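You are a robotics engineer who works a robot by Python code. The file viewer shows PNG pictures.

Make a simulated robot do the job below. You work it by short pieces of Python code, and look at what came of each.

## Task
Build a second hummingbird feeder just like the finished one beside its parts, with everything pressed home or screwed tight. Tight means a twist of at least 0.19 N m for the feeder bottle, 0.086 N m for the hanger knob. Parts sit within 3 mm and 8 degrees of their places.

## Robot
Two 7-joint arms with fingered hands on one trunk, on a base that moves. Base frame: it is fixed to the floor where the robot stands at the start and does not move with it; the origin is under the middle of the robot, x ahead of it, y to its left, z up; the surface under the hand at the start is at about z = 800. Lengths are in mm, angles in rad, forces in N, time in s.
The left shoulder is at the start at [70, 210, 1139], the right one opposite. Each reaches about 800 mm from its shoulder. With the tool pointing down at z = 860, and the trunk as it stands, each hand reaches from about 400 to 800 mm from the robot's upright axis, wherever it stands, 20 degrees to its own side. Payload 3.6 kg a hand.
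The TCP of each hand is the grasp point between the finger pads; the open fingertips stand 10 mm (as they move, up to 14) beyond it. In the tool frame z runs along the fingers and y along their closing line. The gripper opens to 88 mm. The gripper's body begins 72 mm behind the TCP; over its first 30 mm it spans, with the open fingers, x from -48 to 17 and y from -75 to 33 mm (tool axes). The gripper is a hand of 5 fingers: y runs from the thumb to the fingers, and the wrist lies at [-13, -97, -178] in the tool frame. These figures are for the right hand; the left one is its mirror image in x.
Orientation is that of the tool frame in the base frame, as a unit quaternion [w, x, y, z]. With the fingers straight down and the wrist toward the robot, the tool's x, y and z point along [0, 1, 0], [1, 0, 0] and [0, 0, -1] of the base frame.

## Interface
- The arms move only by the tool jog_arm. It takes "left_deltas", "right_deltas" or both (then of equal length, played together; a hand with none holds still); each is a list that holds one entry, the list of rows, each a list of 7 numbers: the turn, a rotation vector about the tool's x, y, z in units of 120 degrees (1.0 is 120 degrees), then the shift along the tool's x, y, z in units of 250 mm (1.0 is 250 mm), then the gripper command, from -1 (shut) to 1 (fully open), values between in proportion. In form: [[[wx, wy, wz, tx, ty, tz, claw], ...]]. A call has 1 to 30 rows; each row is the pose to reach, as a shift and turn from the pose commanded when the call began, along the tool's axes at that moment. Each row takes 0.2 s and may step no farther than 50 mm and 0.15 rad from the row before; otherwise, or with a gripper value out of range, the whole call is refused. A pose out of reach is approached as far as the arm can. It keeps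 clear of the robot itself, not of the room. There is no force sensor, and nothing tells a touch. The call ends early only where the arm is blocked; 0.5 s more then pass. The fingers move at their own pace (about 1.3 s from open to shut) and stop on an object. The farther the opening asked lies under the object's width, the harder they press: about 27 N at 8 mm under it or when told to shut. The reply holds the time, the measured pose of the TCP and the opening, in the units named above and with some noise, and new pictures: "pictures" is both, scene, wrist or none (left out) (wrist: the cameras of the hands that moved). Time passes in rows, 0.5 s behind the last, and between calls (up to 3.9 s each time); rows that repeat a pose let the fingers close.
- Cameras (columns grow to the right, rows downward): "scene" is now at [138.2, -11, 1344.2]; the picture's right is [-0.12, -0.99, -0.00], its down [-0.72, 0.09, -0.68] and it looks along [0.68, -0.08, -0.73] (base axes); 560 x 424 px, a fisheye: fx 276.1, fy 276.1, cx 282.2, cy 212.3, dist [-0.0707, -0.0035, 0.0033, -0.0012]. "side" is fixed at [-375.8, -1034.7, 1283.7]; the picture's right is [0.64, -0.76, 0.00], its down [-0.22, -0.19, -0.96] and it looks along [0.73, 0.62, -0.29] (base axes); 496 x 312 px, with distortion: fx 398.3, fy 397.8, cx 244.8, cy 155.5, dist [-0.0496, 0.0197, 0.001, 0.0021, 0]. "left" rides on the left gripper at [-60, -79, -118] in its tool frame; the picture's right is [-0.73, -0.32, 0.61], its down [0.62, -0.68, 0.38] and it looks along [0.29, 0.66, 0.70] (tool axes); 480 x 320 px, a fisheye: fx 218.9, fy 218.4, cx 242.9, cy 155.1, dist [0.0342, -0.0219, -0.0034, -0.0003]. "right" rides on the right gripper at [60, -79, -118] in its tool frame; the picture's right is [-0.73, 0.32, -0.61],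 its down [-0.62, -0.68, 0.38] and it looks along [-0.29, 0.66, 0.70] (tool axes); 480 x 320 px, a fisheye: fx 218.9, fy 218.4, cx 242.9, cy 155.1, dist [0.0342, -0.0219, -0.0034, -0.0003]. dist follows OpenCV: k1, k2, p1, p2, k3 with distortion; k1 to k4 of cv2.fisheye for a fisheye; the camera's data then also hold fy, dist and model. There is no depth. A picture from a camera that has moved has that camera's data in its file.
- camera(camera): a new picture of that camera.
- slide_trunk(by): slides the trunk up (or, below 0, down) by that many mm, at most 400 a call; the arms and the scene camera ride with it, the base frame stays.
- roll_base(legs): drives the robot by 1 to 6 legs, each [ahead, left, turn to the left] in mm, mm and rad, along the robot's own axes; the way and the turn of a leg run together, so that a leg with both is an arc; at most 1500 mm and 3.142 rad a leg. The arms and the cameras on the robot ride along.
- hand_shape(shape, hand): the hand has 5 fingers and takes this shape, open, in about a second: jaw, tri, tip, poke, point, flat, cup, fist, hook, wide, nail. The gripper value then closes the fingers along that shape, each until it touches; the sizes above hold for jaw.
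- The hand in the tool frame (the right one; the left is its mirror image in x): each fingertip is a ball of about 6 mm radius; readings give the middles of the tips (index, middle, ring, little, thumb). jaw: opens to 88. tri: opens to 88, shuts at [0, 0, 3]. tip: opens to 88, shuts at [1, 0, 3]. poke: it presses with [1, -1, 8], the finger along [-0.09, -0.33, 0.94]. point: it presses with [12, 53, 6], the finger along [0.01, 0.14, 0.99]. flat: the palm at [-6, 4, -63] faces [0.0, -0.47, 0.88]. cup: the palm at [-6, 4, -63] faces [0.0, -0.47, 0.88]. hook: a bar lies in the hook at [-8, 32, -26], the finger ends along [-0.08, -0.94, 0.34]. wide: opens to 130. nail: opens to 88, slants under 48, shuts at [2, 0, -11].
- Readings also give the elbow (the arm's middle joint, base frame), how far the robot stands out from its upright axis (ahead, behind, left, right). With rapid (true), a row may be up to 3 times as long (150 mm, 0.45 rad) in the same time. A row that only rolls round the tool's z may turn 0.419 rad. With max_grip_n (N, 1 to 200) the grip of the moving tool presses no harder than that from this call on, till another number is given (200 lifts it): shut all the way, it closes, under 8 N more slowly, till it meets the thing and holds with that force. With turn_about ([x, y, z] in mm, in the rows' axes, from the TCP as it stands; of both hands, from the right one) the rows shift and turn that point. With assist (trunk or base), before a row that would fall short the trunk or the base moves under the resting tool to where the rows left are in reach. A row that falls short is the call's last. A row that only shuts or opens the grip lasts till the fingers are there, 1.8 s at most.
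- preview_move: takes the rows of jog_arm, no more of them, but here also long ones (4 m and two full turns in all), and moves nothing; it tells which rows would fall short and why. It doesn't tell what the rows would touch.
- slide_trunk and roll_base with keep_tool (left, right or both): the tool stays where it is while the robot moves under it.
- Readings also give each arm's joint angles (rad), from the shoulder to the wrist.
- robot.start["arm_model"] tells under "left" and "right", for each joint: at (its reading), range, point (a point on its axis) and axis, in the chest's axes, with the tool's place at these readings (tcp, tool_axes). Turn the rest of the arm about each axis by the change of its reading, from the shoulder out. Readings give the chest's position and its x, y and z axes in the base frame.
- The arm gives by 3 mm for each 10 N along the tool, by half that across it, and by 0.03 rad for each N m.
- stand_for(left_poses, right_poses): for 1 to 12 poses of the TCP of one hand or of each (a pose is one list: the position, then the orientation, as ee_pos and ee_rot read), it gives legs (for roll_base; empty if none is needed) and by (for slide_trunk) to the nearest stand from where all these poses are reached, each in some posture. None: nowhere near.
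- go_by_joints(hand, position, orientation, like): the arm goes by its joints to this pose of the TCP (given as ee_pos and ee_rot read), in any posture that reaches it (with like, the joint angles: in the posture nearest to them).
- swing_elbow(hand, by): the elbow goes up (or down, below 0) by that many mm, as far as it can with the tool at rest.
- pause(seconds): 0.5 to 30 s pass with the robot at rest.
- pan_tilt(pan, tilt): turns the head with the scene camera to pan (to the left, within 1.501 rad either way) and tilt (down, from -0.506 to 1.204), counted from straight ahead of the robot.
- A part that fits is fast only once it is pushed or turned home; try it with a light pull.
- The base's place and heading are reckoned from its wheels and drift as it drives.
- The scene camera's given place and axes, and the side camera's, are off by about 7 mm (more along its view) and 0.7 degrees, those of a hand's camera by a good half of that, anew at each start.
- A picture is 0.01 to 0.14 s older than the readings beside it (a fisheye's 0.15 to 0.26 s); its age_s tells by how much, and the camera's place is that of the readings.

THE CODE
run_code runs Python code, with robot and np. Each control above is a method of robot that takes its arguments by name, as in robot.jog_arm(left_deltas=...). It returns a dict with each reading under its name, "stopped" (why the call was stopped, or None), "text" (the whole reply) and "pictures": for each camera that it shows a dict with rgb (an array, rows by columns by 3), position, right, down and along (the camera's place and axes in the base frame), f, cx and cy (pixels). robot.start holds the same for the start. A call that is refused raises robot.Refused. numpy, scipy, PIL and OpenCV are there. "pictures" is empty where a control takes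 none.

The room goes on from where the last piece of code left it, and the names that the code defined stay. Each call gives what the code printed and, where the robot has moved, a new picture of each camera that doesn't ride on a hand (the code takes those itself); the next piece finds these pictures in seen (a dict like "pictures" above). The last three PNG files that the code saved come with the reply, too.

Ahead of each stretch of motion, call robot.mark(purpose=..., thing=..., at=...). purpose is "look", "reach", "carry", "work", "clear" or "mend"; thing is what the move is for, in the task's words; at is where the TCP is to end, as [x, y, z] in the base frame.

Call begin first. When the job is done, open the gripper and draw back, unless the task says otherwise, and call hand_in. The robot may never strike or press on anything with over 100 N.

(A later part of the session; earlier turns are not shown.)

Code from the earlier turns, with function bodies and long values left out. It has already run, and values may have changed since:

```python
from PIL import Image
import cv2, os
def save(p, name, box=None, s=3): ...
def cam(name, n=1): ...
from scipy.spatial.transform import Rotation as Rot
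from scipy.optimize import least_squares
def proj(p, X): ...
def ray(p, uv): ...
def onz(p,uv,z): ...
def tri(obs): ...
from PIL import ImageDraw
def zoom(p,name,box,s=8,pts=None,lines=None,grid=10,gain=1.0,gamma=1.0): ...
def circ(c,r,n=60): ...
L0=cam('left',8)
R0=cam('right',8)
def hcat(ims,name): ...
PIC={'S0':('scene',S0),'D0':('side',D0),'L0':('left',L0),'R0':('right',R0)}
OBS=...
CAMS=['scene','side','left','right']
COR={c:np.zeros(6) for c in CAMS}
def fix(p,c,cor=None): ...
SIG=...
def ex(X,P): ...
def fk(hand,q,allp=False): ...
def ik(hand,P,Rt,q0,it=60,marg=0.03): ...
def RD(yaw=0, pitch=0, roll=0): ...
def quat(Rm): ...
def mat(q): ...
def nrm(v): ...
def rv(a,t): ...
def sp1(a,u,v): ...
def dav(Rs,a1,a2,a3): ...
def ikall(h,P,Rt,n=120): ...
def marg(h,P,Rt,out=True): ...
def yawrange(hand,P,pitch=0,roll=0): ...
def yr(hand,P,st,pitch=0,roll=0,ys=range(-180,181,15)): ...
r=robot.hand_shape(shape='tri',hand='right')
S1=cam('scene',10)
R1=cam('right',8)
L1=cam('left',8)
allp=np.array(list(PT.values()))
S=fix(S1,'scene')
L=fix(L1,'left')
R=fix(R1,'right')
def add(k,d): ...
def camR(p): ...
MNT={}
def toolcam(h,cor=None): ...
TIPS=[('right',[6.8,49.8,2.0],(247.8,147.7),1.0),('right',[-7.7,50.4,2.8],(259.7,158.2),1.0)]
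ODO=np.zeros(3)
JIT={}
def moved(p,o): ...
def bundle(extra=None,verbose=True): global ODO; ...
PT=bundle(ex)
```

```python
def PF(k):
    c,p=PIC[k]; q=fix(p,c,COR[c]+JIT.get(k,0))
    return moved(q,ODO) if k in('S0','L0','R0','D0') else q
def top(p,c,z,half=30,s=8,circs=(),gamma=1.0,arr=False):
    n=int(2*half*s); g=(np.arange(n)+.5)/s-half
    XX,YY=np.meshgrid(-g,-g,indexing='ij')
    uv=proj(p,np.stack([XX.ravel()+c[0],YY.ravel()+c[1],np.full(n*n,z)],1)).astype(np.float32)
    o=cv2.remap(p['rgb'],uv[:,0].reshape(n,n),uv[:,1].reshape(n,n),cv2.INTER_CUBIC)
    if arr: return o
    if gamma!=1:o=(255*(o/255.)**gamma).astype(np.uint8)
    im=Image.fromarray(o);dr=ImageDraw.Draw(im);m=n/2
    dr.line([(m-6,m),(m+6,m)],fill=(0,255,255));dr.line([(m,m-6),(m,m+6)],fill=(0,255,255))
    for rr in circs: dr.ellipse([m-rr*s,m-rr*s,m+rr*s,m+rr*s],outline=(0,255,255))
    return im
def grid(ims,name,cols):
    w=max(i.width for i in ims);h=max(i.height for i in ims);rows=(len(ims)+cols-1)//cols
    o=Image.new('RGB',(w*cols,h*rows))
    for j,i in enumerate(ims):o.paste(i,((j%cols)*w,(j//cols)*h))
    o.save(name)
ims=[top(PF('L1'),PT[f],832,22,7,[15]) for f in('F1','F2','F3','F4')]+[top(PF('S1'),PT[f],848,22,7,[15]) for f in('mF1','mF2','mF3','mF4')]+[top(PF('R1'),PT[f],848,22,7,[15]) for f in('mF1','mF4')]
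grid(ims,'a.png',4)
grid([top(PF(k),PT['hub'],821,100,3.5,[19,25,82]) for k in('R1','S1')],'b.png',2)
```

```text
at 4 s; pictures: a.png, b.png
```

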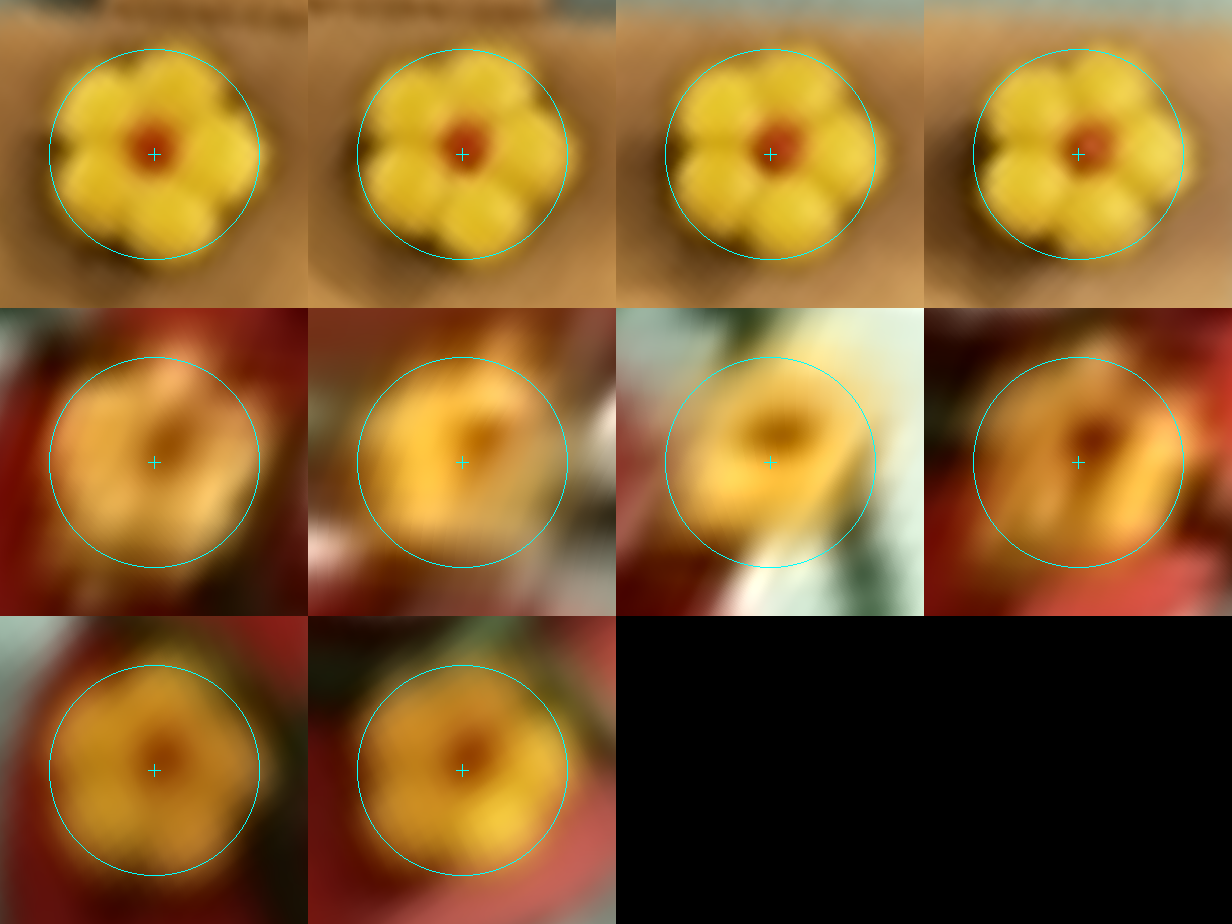

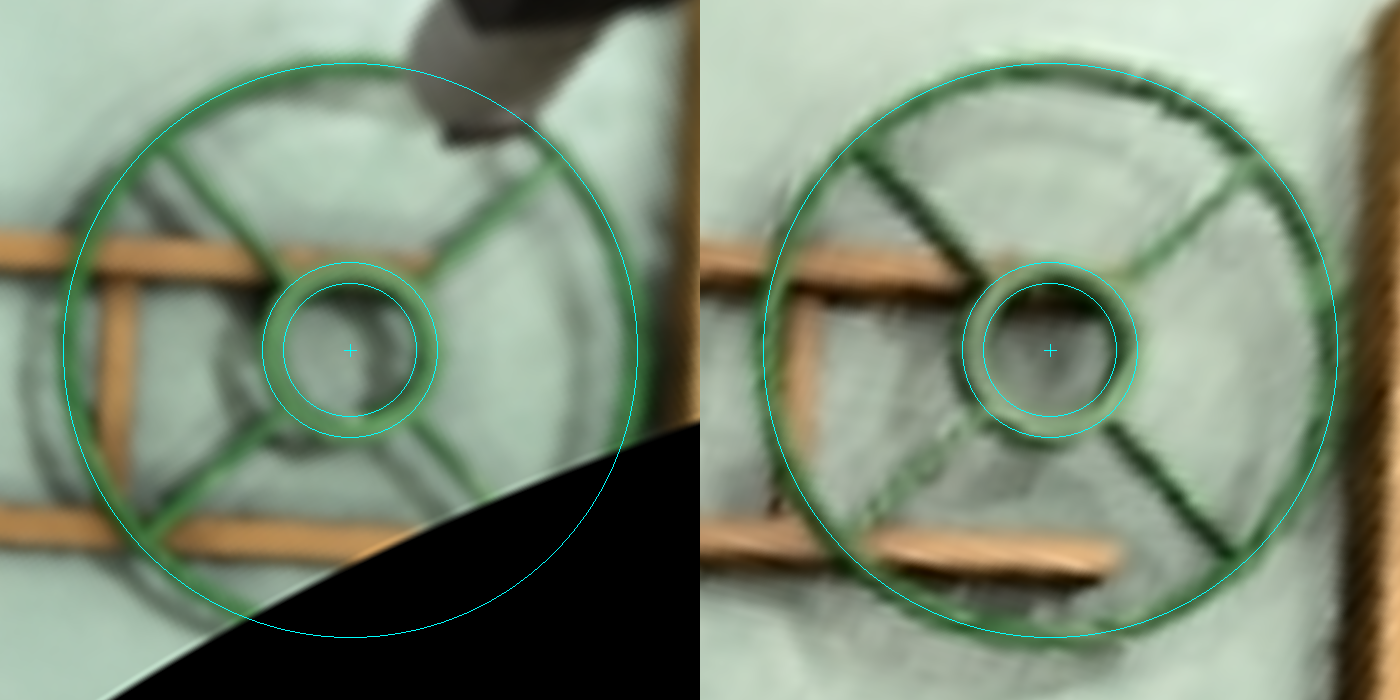

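```python
from scipy.spatial.transform import Slerp
LAST=r
CMD={'right':[np.array([628.3,-525.0,1085.9]),mat([-.0005,.706,.708,-.0005]),88.],'left':[np.array([674.,-89.1,1069.7]),mat([-.001,.706,.708,0]),88.]}
def plan(h,wps,v=40.,w=0.135,blend=30.,ease=True,n=None):
    # wps: (pos, R or None, opening or None[, speed]); gives rows as absolute poses
    P=[CMD[h][0]];Rr=[CMD[h][1]];G=[CMD[h][2]];V=[]
    for wp in wps:
        P.append(np.array(wp[0],float) if wp[0] is not None else P[-1]); Rr.append(wp[1] if len(wp)>1 and wp[1] is not None else Rr[-1]); G.append(wp[2] if len(wp)>2 and wp[2] is not None else G[-1]); V.append(wp[3] if len(wp)>3 else v)
    P=np.array(P);T=[0]
    for i in range(len(wps)):
        rvv=Rot.from_matrix(Rr[i].T@Rr[i+1]).as_rotvec()
        T.append(T[-1]+max(np.linalg.norm(P[i+1]-P[i])/V[i],np.linalg.norm(rvv)/w,0.3))
    T=np.array(T); sl=Slerp(T,Rot.from_matrix(Rr))
    N=n or int(np.ceil(T[-1]+(1 if ease else 0)))
    hw=0.5*T[-1]/max(N-1,1) if ease else 0
    out=[]
    for k in range(1,N+1):
        tc=-hw+k*(T[-1]+2*hw)/N
        ts=np.clip(tc+np.linspace(-hw,hw,9),0,T[-1])
        p=np.array([np.interp(ts,T,P[:,j]).mean() for j in range(3)])
        out.append((p,sl(ts.mean()).as_matrix() if ts.mean()<T[-1] else Rr[-1],float(np.interp(ts.mean(),T,G))))
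    out[-1]=(P[-1],Rr[-1],G[-1])
    return out
def rows(h,poses):
    p0,R0_,_=CMD[h]
    return [[*map(float,Rot.from_matrix(R0_.T@Rm).as_rotvec()/(2*np.pi/3)),*map(float,R0_.T@(p-p0)/250),float(np.clip(g/44-1,-1,1))] for p,Rm,g in poses]
def meas(h,rd=None):
    rd=rd or LAST; return np.array(rd[h+'_ee_pos']),mat(rd[h+'_ee_rot'])
def report(h):
    p,Rm=meas(h); e=Rot.from_matrix(Rm@CMD[h][1].T).as_rotvec()
    print(h,'t',LAST['clock'],'pos',p,'err',(p-CMD[h][0]).round(1),'roterr',e.round(3),'w',LAST[h+'_grip_width'],'q',LAST[h+'_joint angles'],'stopped',LAST['stopped'])
def play(d,quiet=False,**kw):
    global LAST
    n=max(len(v) for v in d.values())
    d={h:v+[v[-1]]*(n-len(v)) for h,v in d.items()}
    for i in range(0,n,30):
        LAST=robot.jog_arm(**{h+'_deltas':[rows(h,v[i:i+30])] for h,v in d.items()},**kw)
        for h,v in d.items(): CMD[h]=list(v[i:i+30][-1])
        if LAST['stopped']: print(LAST['text']); break
    if not quiet:
        for h in d: report(h)
    return LAST['stopped']
def prev(h,poses):
    t=robot.preview_move(**{h+'_deltas':[rows(h,poses[:30])]})['text']; print(t); return t
def go(h,wps,v=40.,w=.135,**kw): return play({h:plan(h,wps,v,w)},**kw)
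def snap(k,c,n=6):
    p=cam(c,n); p['rd']=LAST; PIC[k]=(c,p); return PF(k)
hub=PT['hub']
pl=plan('right',[([566,-600,960],RD(70),76),([hub[0],hub[1],868],RD(87.5),68)])
print(len(pl)); prev('right',pl)
```

```text
13
every row is in reach
right fingertips at the last pose, as now bent (base frame): [[551.0, -560.0, 867.0], [565.0, -559.0, 866.0], [577.0, -617.0, 911.0], [586.0, -618.0, 916.0], [554.0, -659.0, 868.0]]
at 4 s; pictures: scene, side
```

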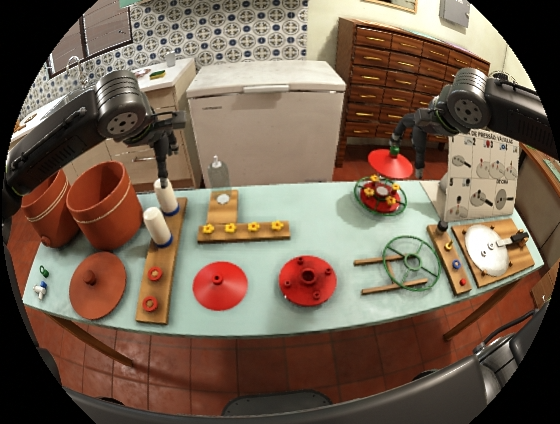

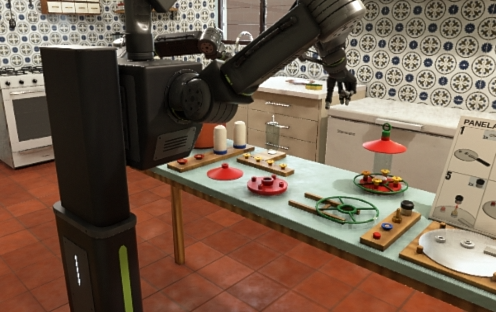

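```python
robot.mark(purpose='reach',thing='perch ring',at=[558,-611,818])
play({'right':pl})
print(LAST['right_fingertips'],LAST['right_elbow'])
R=snap('R2','right')
allp=np.array(list(PT.values()))
zoom(R,'a.png',(0,0,480,320),3,pts=allp,grid=20)
zoom(R,'b.png',(120,130,320,320),7,pts=allp)
```

```text
right t 7.5 pos [ 556.3 -609.   868.1] err [-1.9  1.8  0.1] roterr [ 0.006 -0.     0.002] w 66.5 q [-0.864, 1.859, 0.391, 1.641, 2.496, -1.035, -1.714] stopped None
[[7.7, 40.1, 3.1], [-7.2, 39.9, 2.7], [-20.6, -6.0, -47.1], [-31.1, -7.3, -51.7], [-0.5, -40.1, 2.3]] [303.8, -729.6, 1179.1]
at 7 s; pictures: scene, side, a.png, b.png
```

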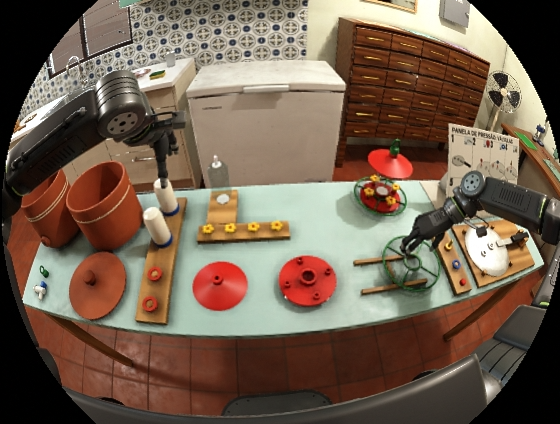

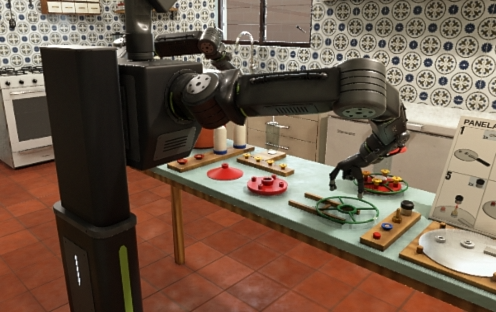

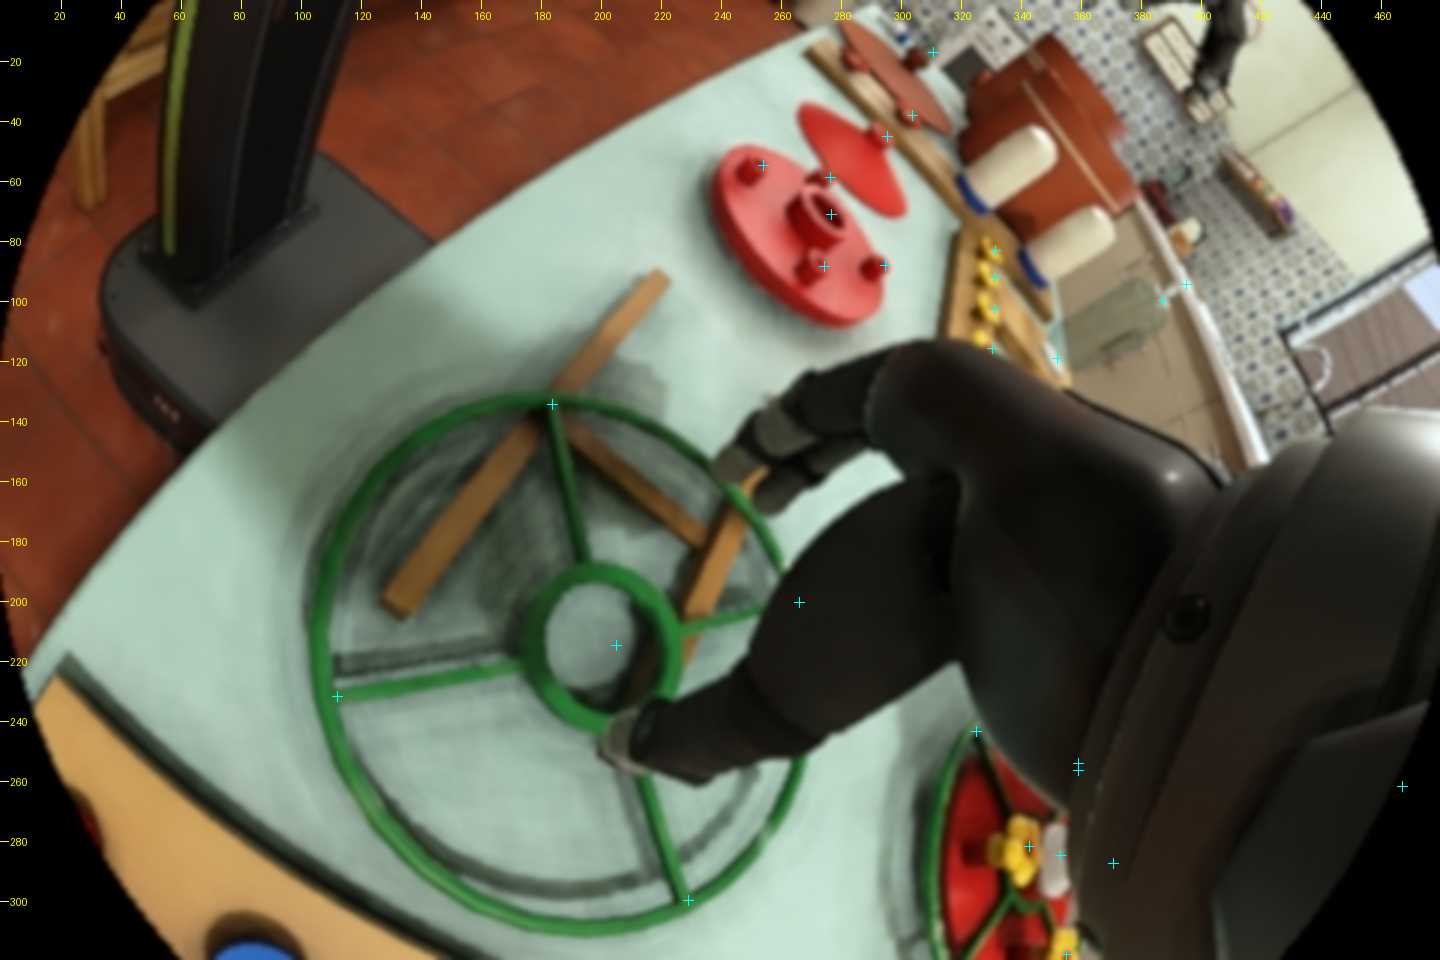

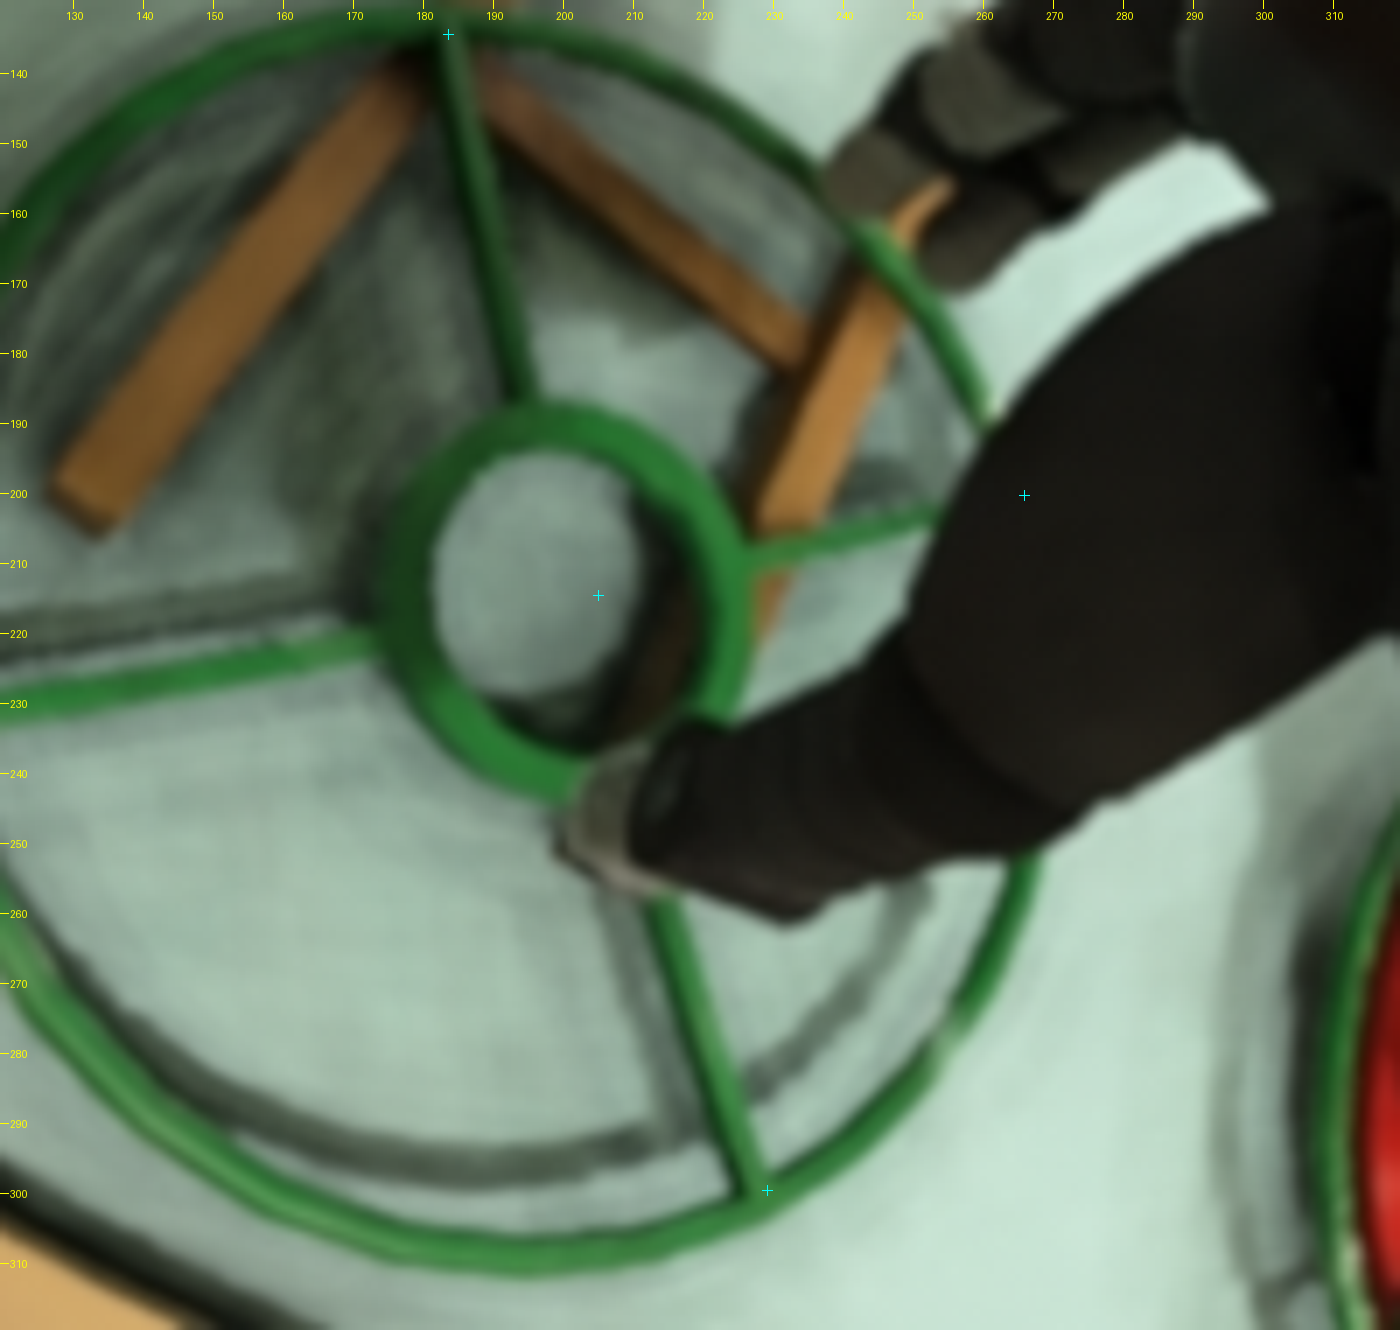

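```python
p=PIC['R2'][1];P_,Rt=meas('right');print(Rt.T@(p['position']-P_),Rot.from_matrix((Rt.T@camR(p))@MNT['right'][0].T).as_rotvec(),p['age_s'])
zoom(R,'a.png',(230,20,350,130),11)
zoom(R,'b.png',(300,235,370,320),11)
S=snap('S2','scene',8); D=snap('D2','side',8)
zoom(S,'c.png',(380,215,460,300),11,pts=[P_+Rt@np.array(t) for t in LAST['right_fingertips']]+[hub])
```

```text
[  61.11278265  -79.23415963 -117.16960248] [ 0.00104299 -0.00133494 -0.00156209] 0.217
at 7 s; pictures: a.png, b.png, c.png
```

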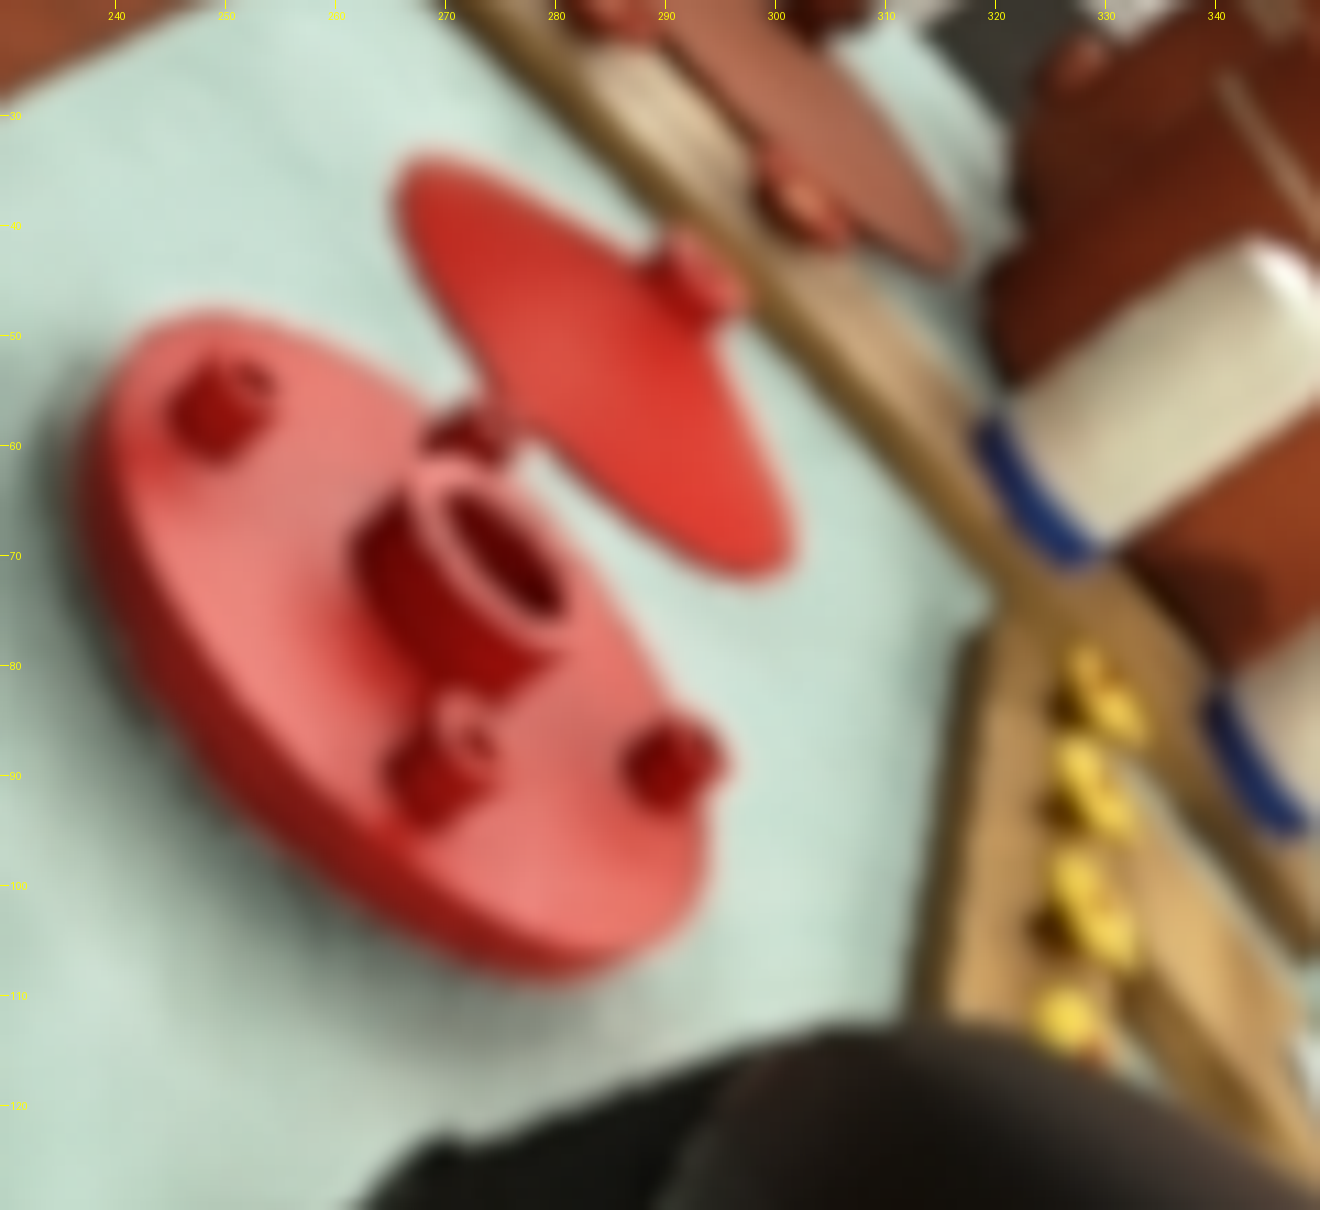

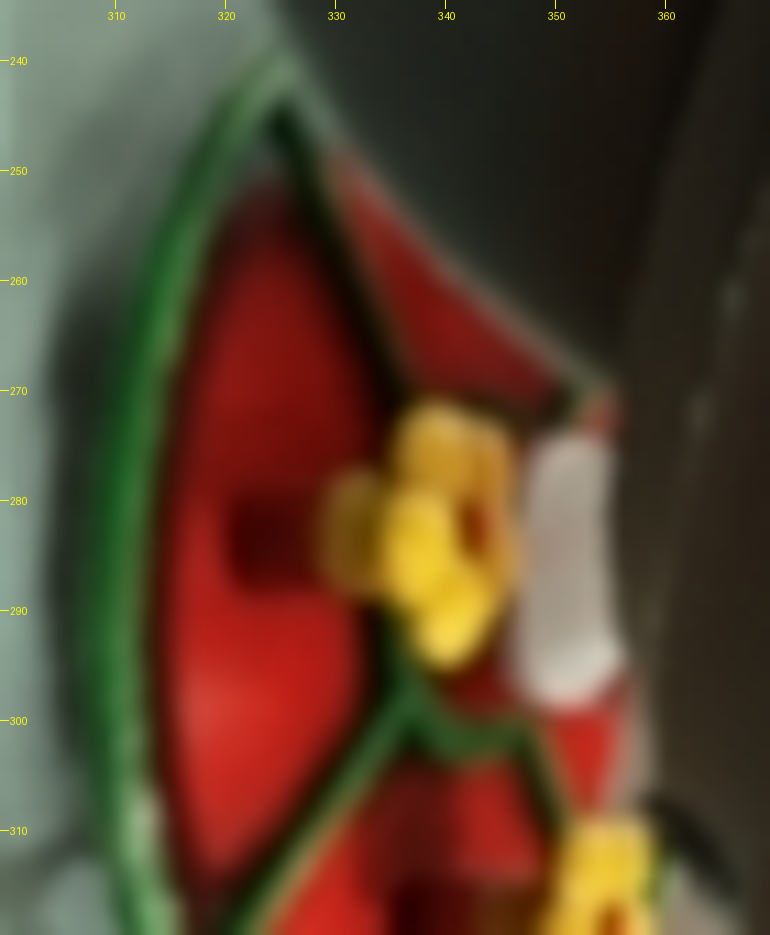

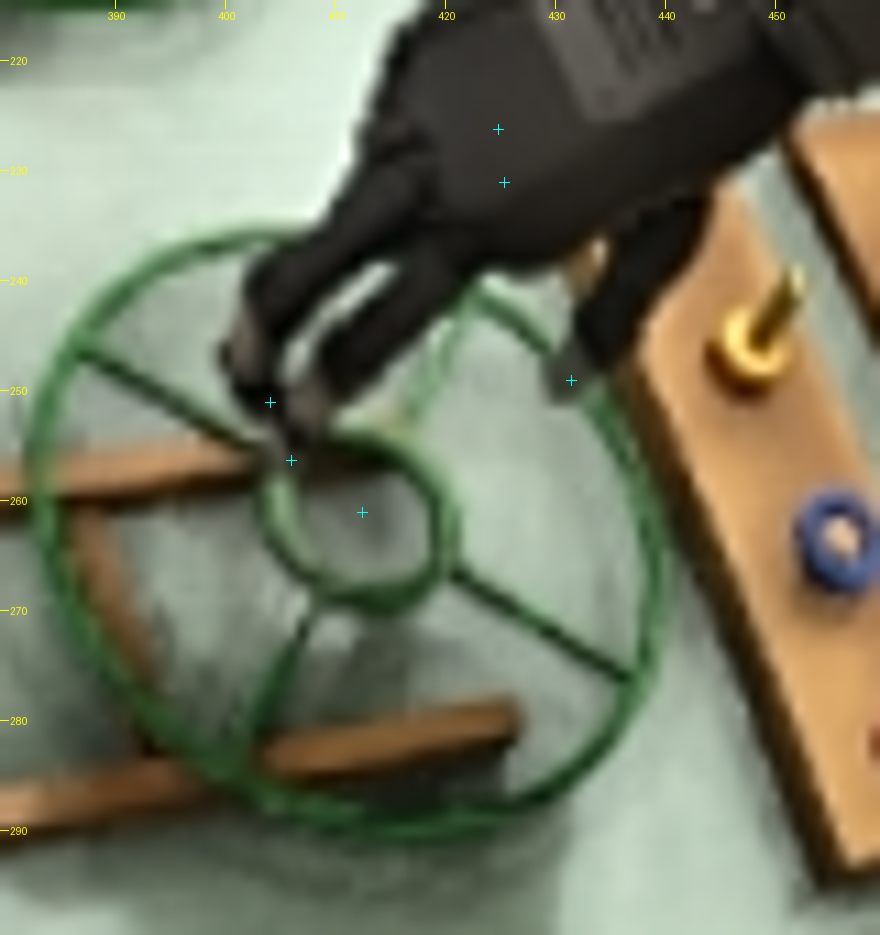

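```python
add('R2',dict(hub=(201.1,215.6),sp1=(183.2,133.5),sp3=(226.8,301.8),sock=(275.2,69.9),PC=(252.3,53.9),PB=(272.4,86.4),PA=(293.2,87.0),PD=(274.6,57.8),roof=(294.2,44.2),mF4=(342.5,282.3),ms1=(323.5,243.5),mneck=(350.7,286.0)))
def ex(X,P):
    r=[(X[a][2]-X['F1'][2])/.3 for a in ['F2','F3','F4']]
    r+=[(X[a][2]-X['PA'][2])/.2 for a in ['PB','PC','PD']]
    r+=[(X[a][2]-X['mF1'][2])/.3 for a in ['mF2','mF3','mF4']]
    r+=list((X['stud'][:2]-X['neck'][:2])/.7)
    return r
TIPS+= [('right',[7.7,40.1,3.1],(243.0,155.0),1.2),('right',[-7.2,39.9,2.7],(256.3,165.7),1.2)]
PT=bundle(ex)
for n,v in PT.items(): print(n,v.round(1))
print(JIT['R2'].round(4))
R=PF('R2')
hub=PT['hub']
grid([top(PF(k),PT['hub'],PT['hub'][2],100,3.5,[19,25,79.5,84.5]) for k in('R2','S1')],'b.png',2)
tips=LAST['right_fingertips']
zoom(toolcam('right')|{'rgb':R['rgb']},'a.png',(180,130,290,270),9,pts=tips+[[0,0,0]])
```

```text
sp1 S0 [-0.09 -1.07]
stud D0 [-0.3   0.74]
sp1 R2 [-0.81 -0.09]
scene [0.0023 0.0122 0.0067] [ 4.9  0.6 -8.9] sd [1.5 1.5 1.4]
side [-0.011   0.0006 -0.0037] [-1.  -1.6 -3. ] sd [2.7 2.4 2.8]
left [-0.0013  0.0051  0.0039] [3.5 0.7 6.6] sd [1.3 1.2 1.3]
right [ 0.0063 -0.0025 -0.0029] [ 5.5 -1.5 -4.3] sd [0.5 0.6 0.9]
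odo [ 0.5802 -1.3225 -0.0034] cost 208.70126047732128 229 sd pt [1.29 1.15 1.09]
F1 [ 724.7 -118.1  834.2]
F2 [ 721.3 -176.1  834.2]
F3 [ 718.2 -233.9  834.2]
F4 [ 714.8 -292.   834.2]
roof [ 576.4 -143.5  838.7]
neck [ 837.2 -154.4  824.6]
stud [ 836.8 -154.6  969.7]
btop [ 840.1 -154.5  943.1]
sock [ 558.7 -340.5  838. ]
PA [ 605.8 -331.3  835.2]
PB [ 567.6 -387.8  835.3]
PC [ 511.6 -349.9  835.2]
PD [ 549.4 -293.8  835.1]
hub [ 557.3 -613.3  819.7]
loop [613.2 466.3 831.6]
sp1 [ 503.1 -552.6  819. ]
sp2 [ 497.2 -667.5  819.4]
sp3 [ 612.9 -673.9  817.6]
sp4 [ 617.8 -558.1  819. ]
blue [ 514.7 -740.6  828.4]
nut1 [601.5  13.  831. ]
mF1 [ 789.7 -563.2  850.7]
mF2 [ 844.3 -604.4  850.7]
mF3 [ 799.2 -658.6  850.7]
mF4 [ 747.8 -616.5  850.7]
mneck [ 795.4 -610.5  839.7]
ms1 [ 732.8 -563.2  823.9]
ms2 [ 742.9 -673.9  826.4]
ms4 [ 842.6 -546.   825.2]
mloop [ 796.  -612.3 1007.9]
[-0.0007  0.0011  0.0013  0.1336  0.1501  0.2485]
at 7 s; pictures: b.png, a.png
```

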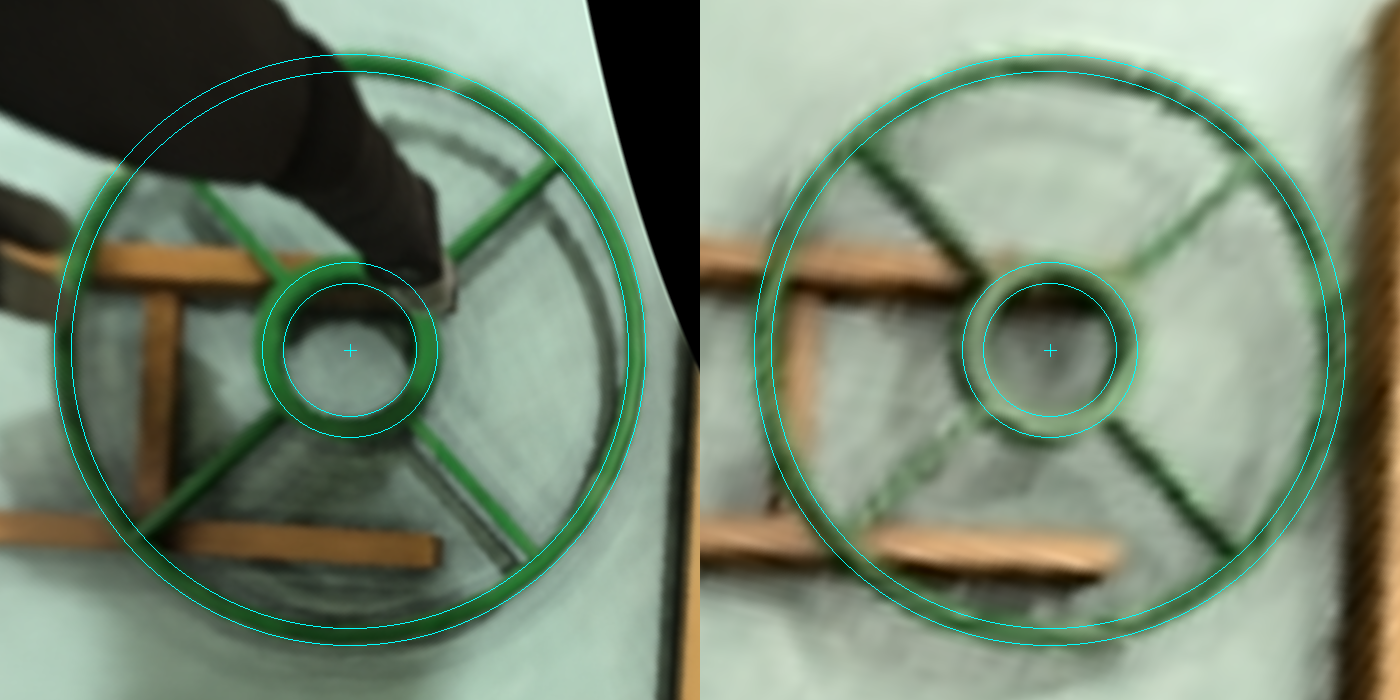

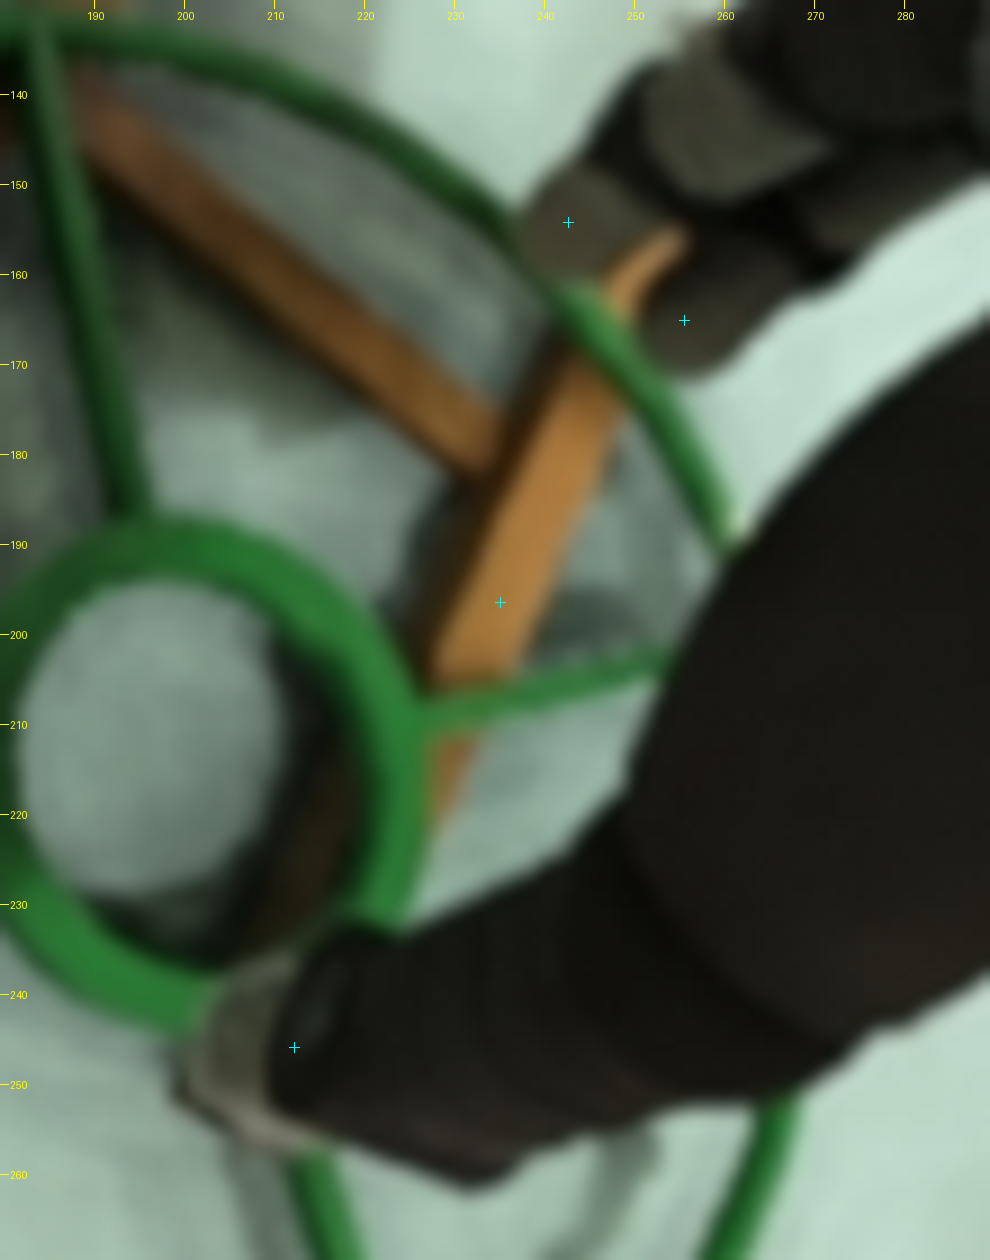

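```python
def toolpose(p,h):
    t=toolcam(h); Rt=camR(p)@camR(t).T; return p['position']-Rt@t['position'],Rt
P_,Rt=toolpose(fix(PIC['R2'][1],'right'),'right'); print(P_.round(1),Rot.from_matrix(Rt@RD(87.5).T).as_rotvec().round(4))
P_,Rt=toolpose(R,'right'); print(P_.round(1),Rot.from_matrix(Rt@RD(87.5).T).as_rotvec().round(4))
pv=robot.preview_move(right_deltas=[[[0,0,0,0,0,0,.5]]]); print(pv.keys()); print(pv['text'])
print(CMD['right'][0],[ (meas('right')[0]+meas('right')[1]@np.array(t)).round(1) for t in LAST['right_fingertips']])
```

```text
[ 556.7 -607.   867.6] [ 0.0049 -0.0014  0.0032]
[ 557.1 -606.9  867.5] [ 0.0054 -0.0015  0.0014]
dict_keys(['stopped', 'text', 'every row is in reach', 'right fingertips at the last pose, as now bent (base frame)', 'pictures'])
every row is in reach
right fingertips at the last pose, as now bent (base frame): [[551.0, -569.0, 866.0], [565.0, -569.0, 866.0], [577.0, -616.0, 916.0], [587.0, -617.0, 921.0], [554.0, -649.0, 867.0]]
[ 558.24675805 -610.83653983  868.        ] [array([ 550.3, -568.6,  865.2]), array([ 565.2, -569.4,  865.6]), array([ 576.6, -616.1,  915.2]), array([ 587.1, -617.9,  919.8]), array([ 555.1, -649.1,  865.6])]
at 7 s; pictures: scene, side
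```

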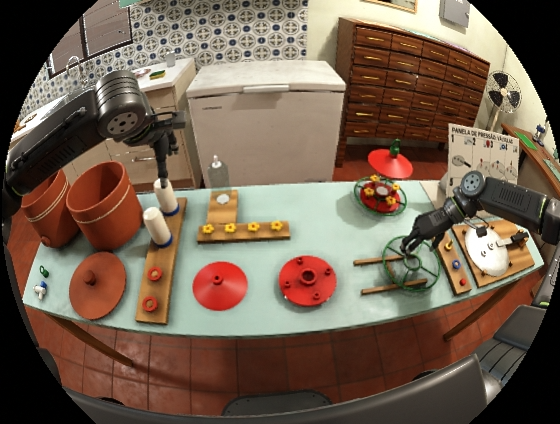

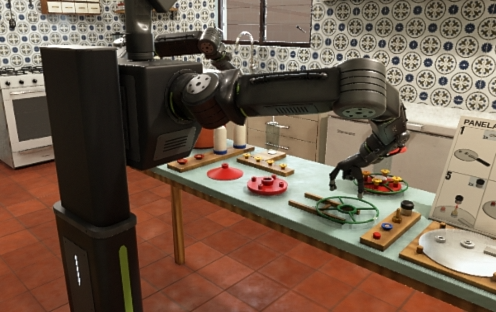

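```python
def sync(h,p):
    P_,Rt=toolpose(p,h); CMD[h][0]=P_; CMD[h][1]=Rt; return P_,Rt
def grip(h,w,**kw):
    return play({h:[(CMD[h][0],CMD[h][1],float(w))]},**kw)
sync('right',R)
go('right',[([557.3,-613.3,845],RD(87.3),66),([557.3,-613.3,821.3],RD(87.3),66,15)],v=20)
R=snap('R3','right')
print(toolpose(R,'right')[0])
grid([top(R,PT['hub'],PT['hub'][2],100,3.5,[19,25,79.5,84.5]),zoom(R,None,(170,130,310,270),5)],'a.png',2)
```

```text
right t 8.8 pos [ 555.9 -616.3  821.8] err [-1.4 -3.   0.5] roterr [-0.002  0.002 -0.005] w 65.0 q [-1.065, 1.902, 0.442, 1.569, 2.574, -0.949, -1.838] stopped None
[ 556.03904752 -614.02597063  821.80683994]
at 9 s; pictures: scene, side, a.png
```

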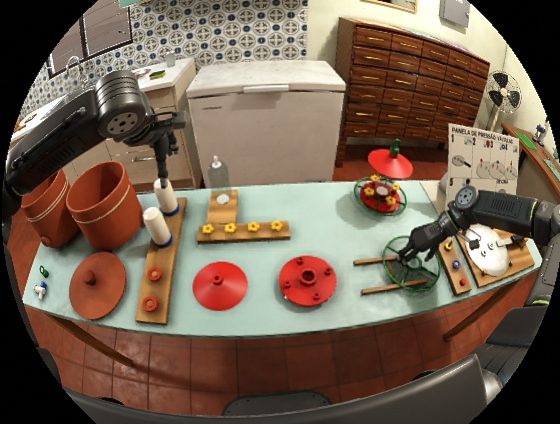

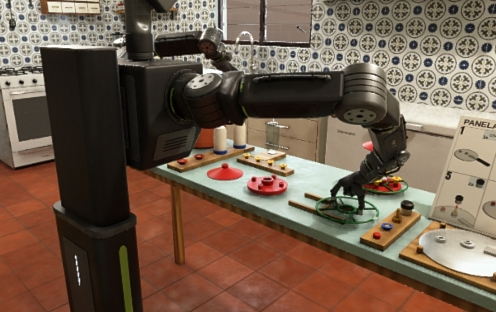

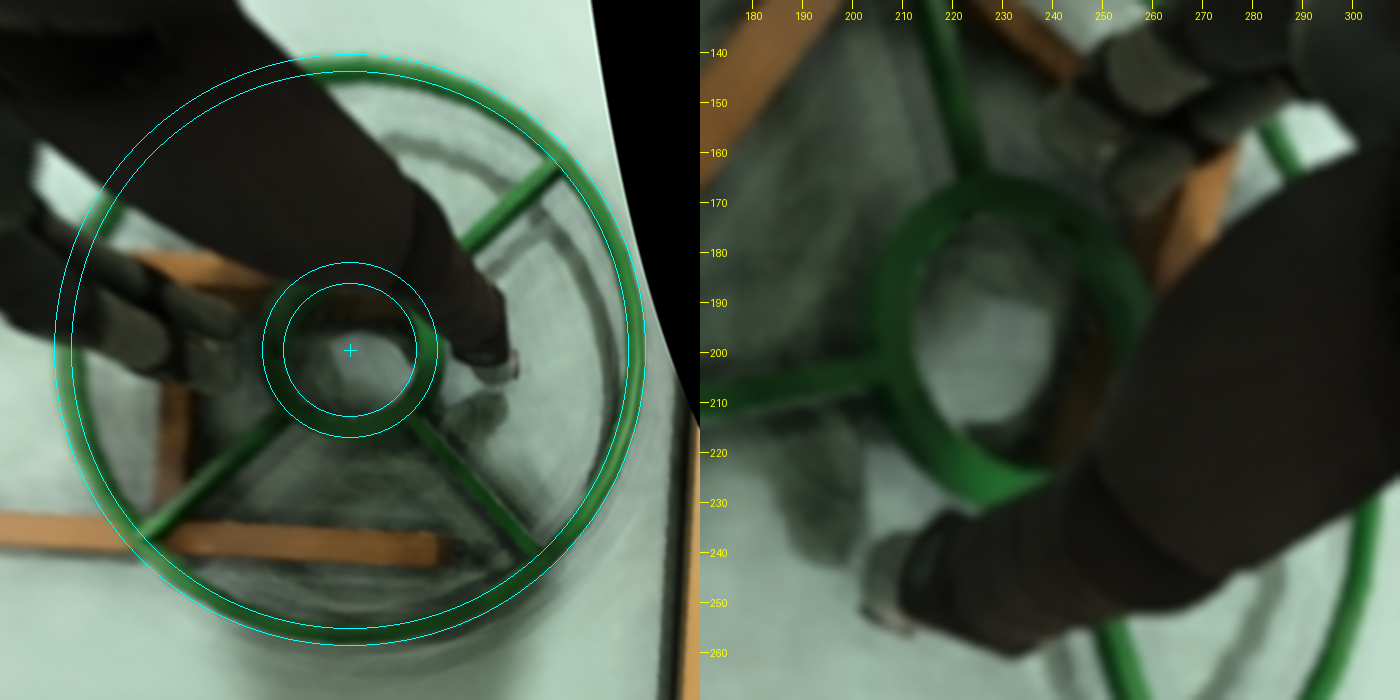

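```python
play({'right':[(CMD['right'][0]+[1,0.5,-.7],CMD['right'][1],60.),(CMD['right'][0]+[1,0.5,-.7],CMD['right'][1],0.)]+[(CMD['right'][0]+[1,0.5,-.7],CMD['right'][1],0.)]*3},max_grip_n=15)
print(LAST['right_fingertips'])
R=snap('R4','right')
print(toolpose(R,'right')[0])
grid([top(R,PT['hub'],PT['hub'][2],100,3.5,[19,25,79.5,84.5]),zoom(R,None,(170,130,310,270),5,gamma=.7)],'a.png',2)
```

```text
right t 10.8 pos [ 558.6 -615.1  822.2] err [ 0.3 -2.3  1.6] roterr [-0.002  0.002 -0.005] w 42.3 q [-1.072, 1.908, 0.447, 1.566, 2.578, -0.946, -1.84] stopped None
[[7.8, 27.9, 2.6], [-6.5, 28.6, 3.0], [-20.8, -5.4, -52.5], [-29.5, -6.2, -57.3], [0.4, -28.2, 3.5]]
[ 559.13855428 -612.13154413  822.42374206]
at 11 s; pictures: scene, side, a.png
```

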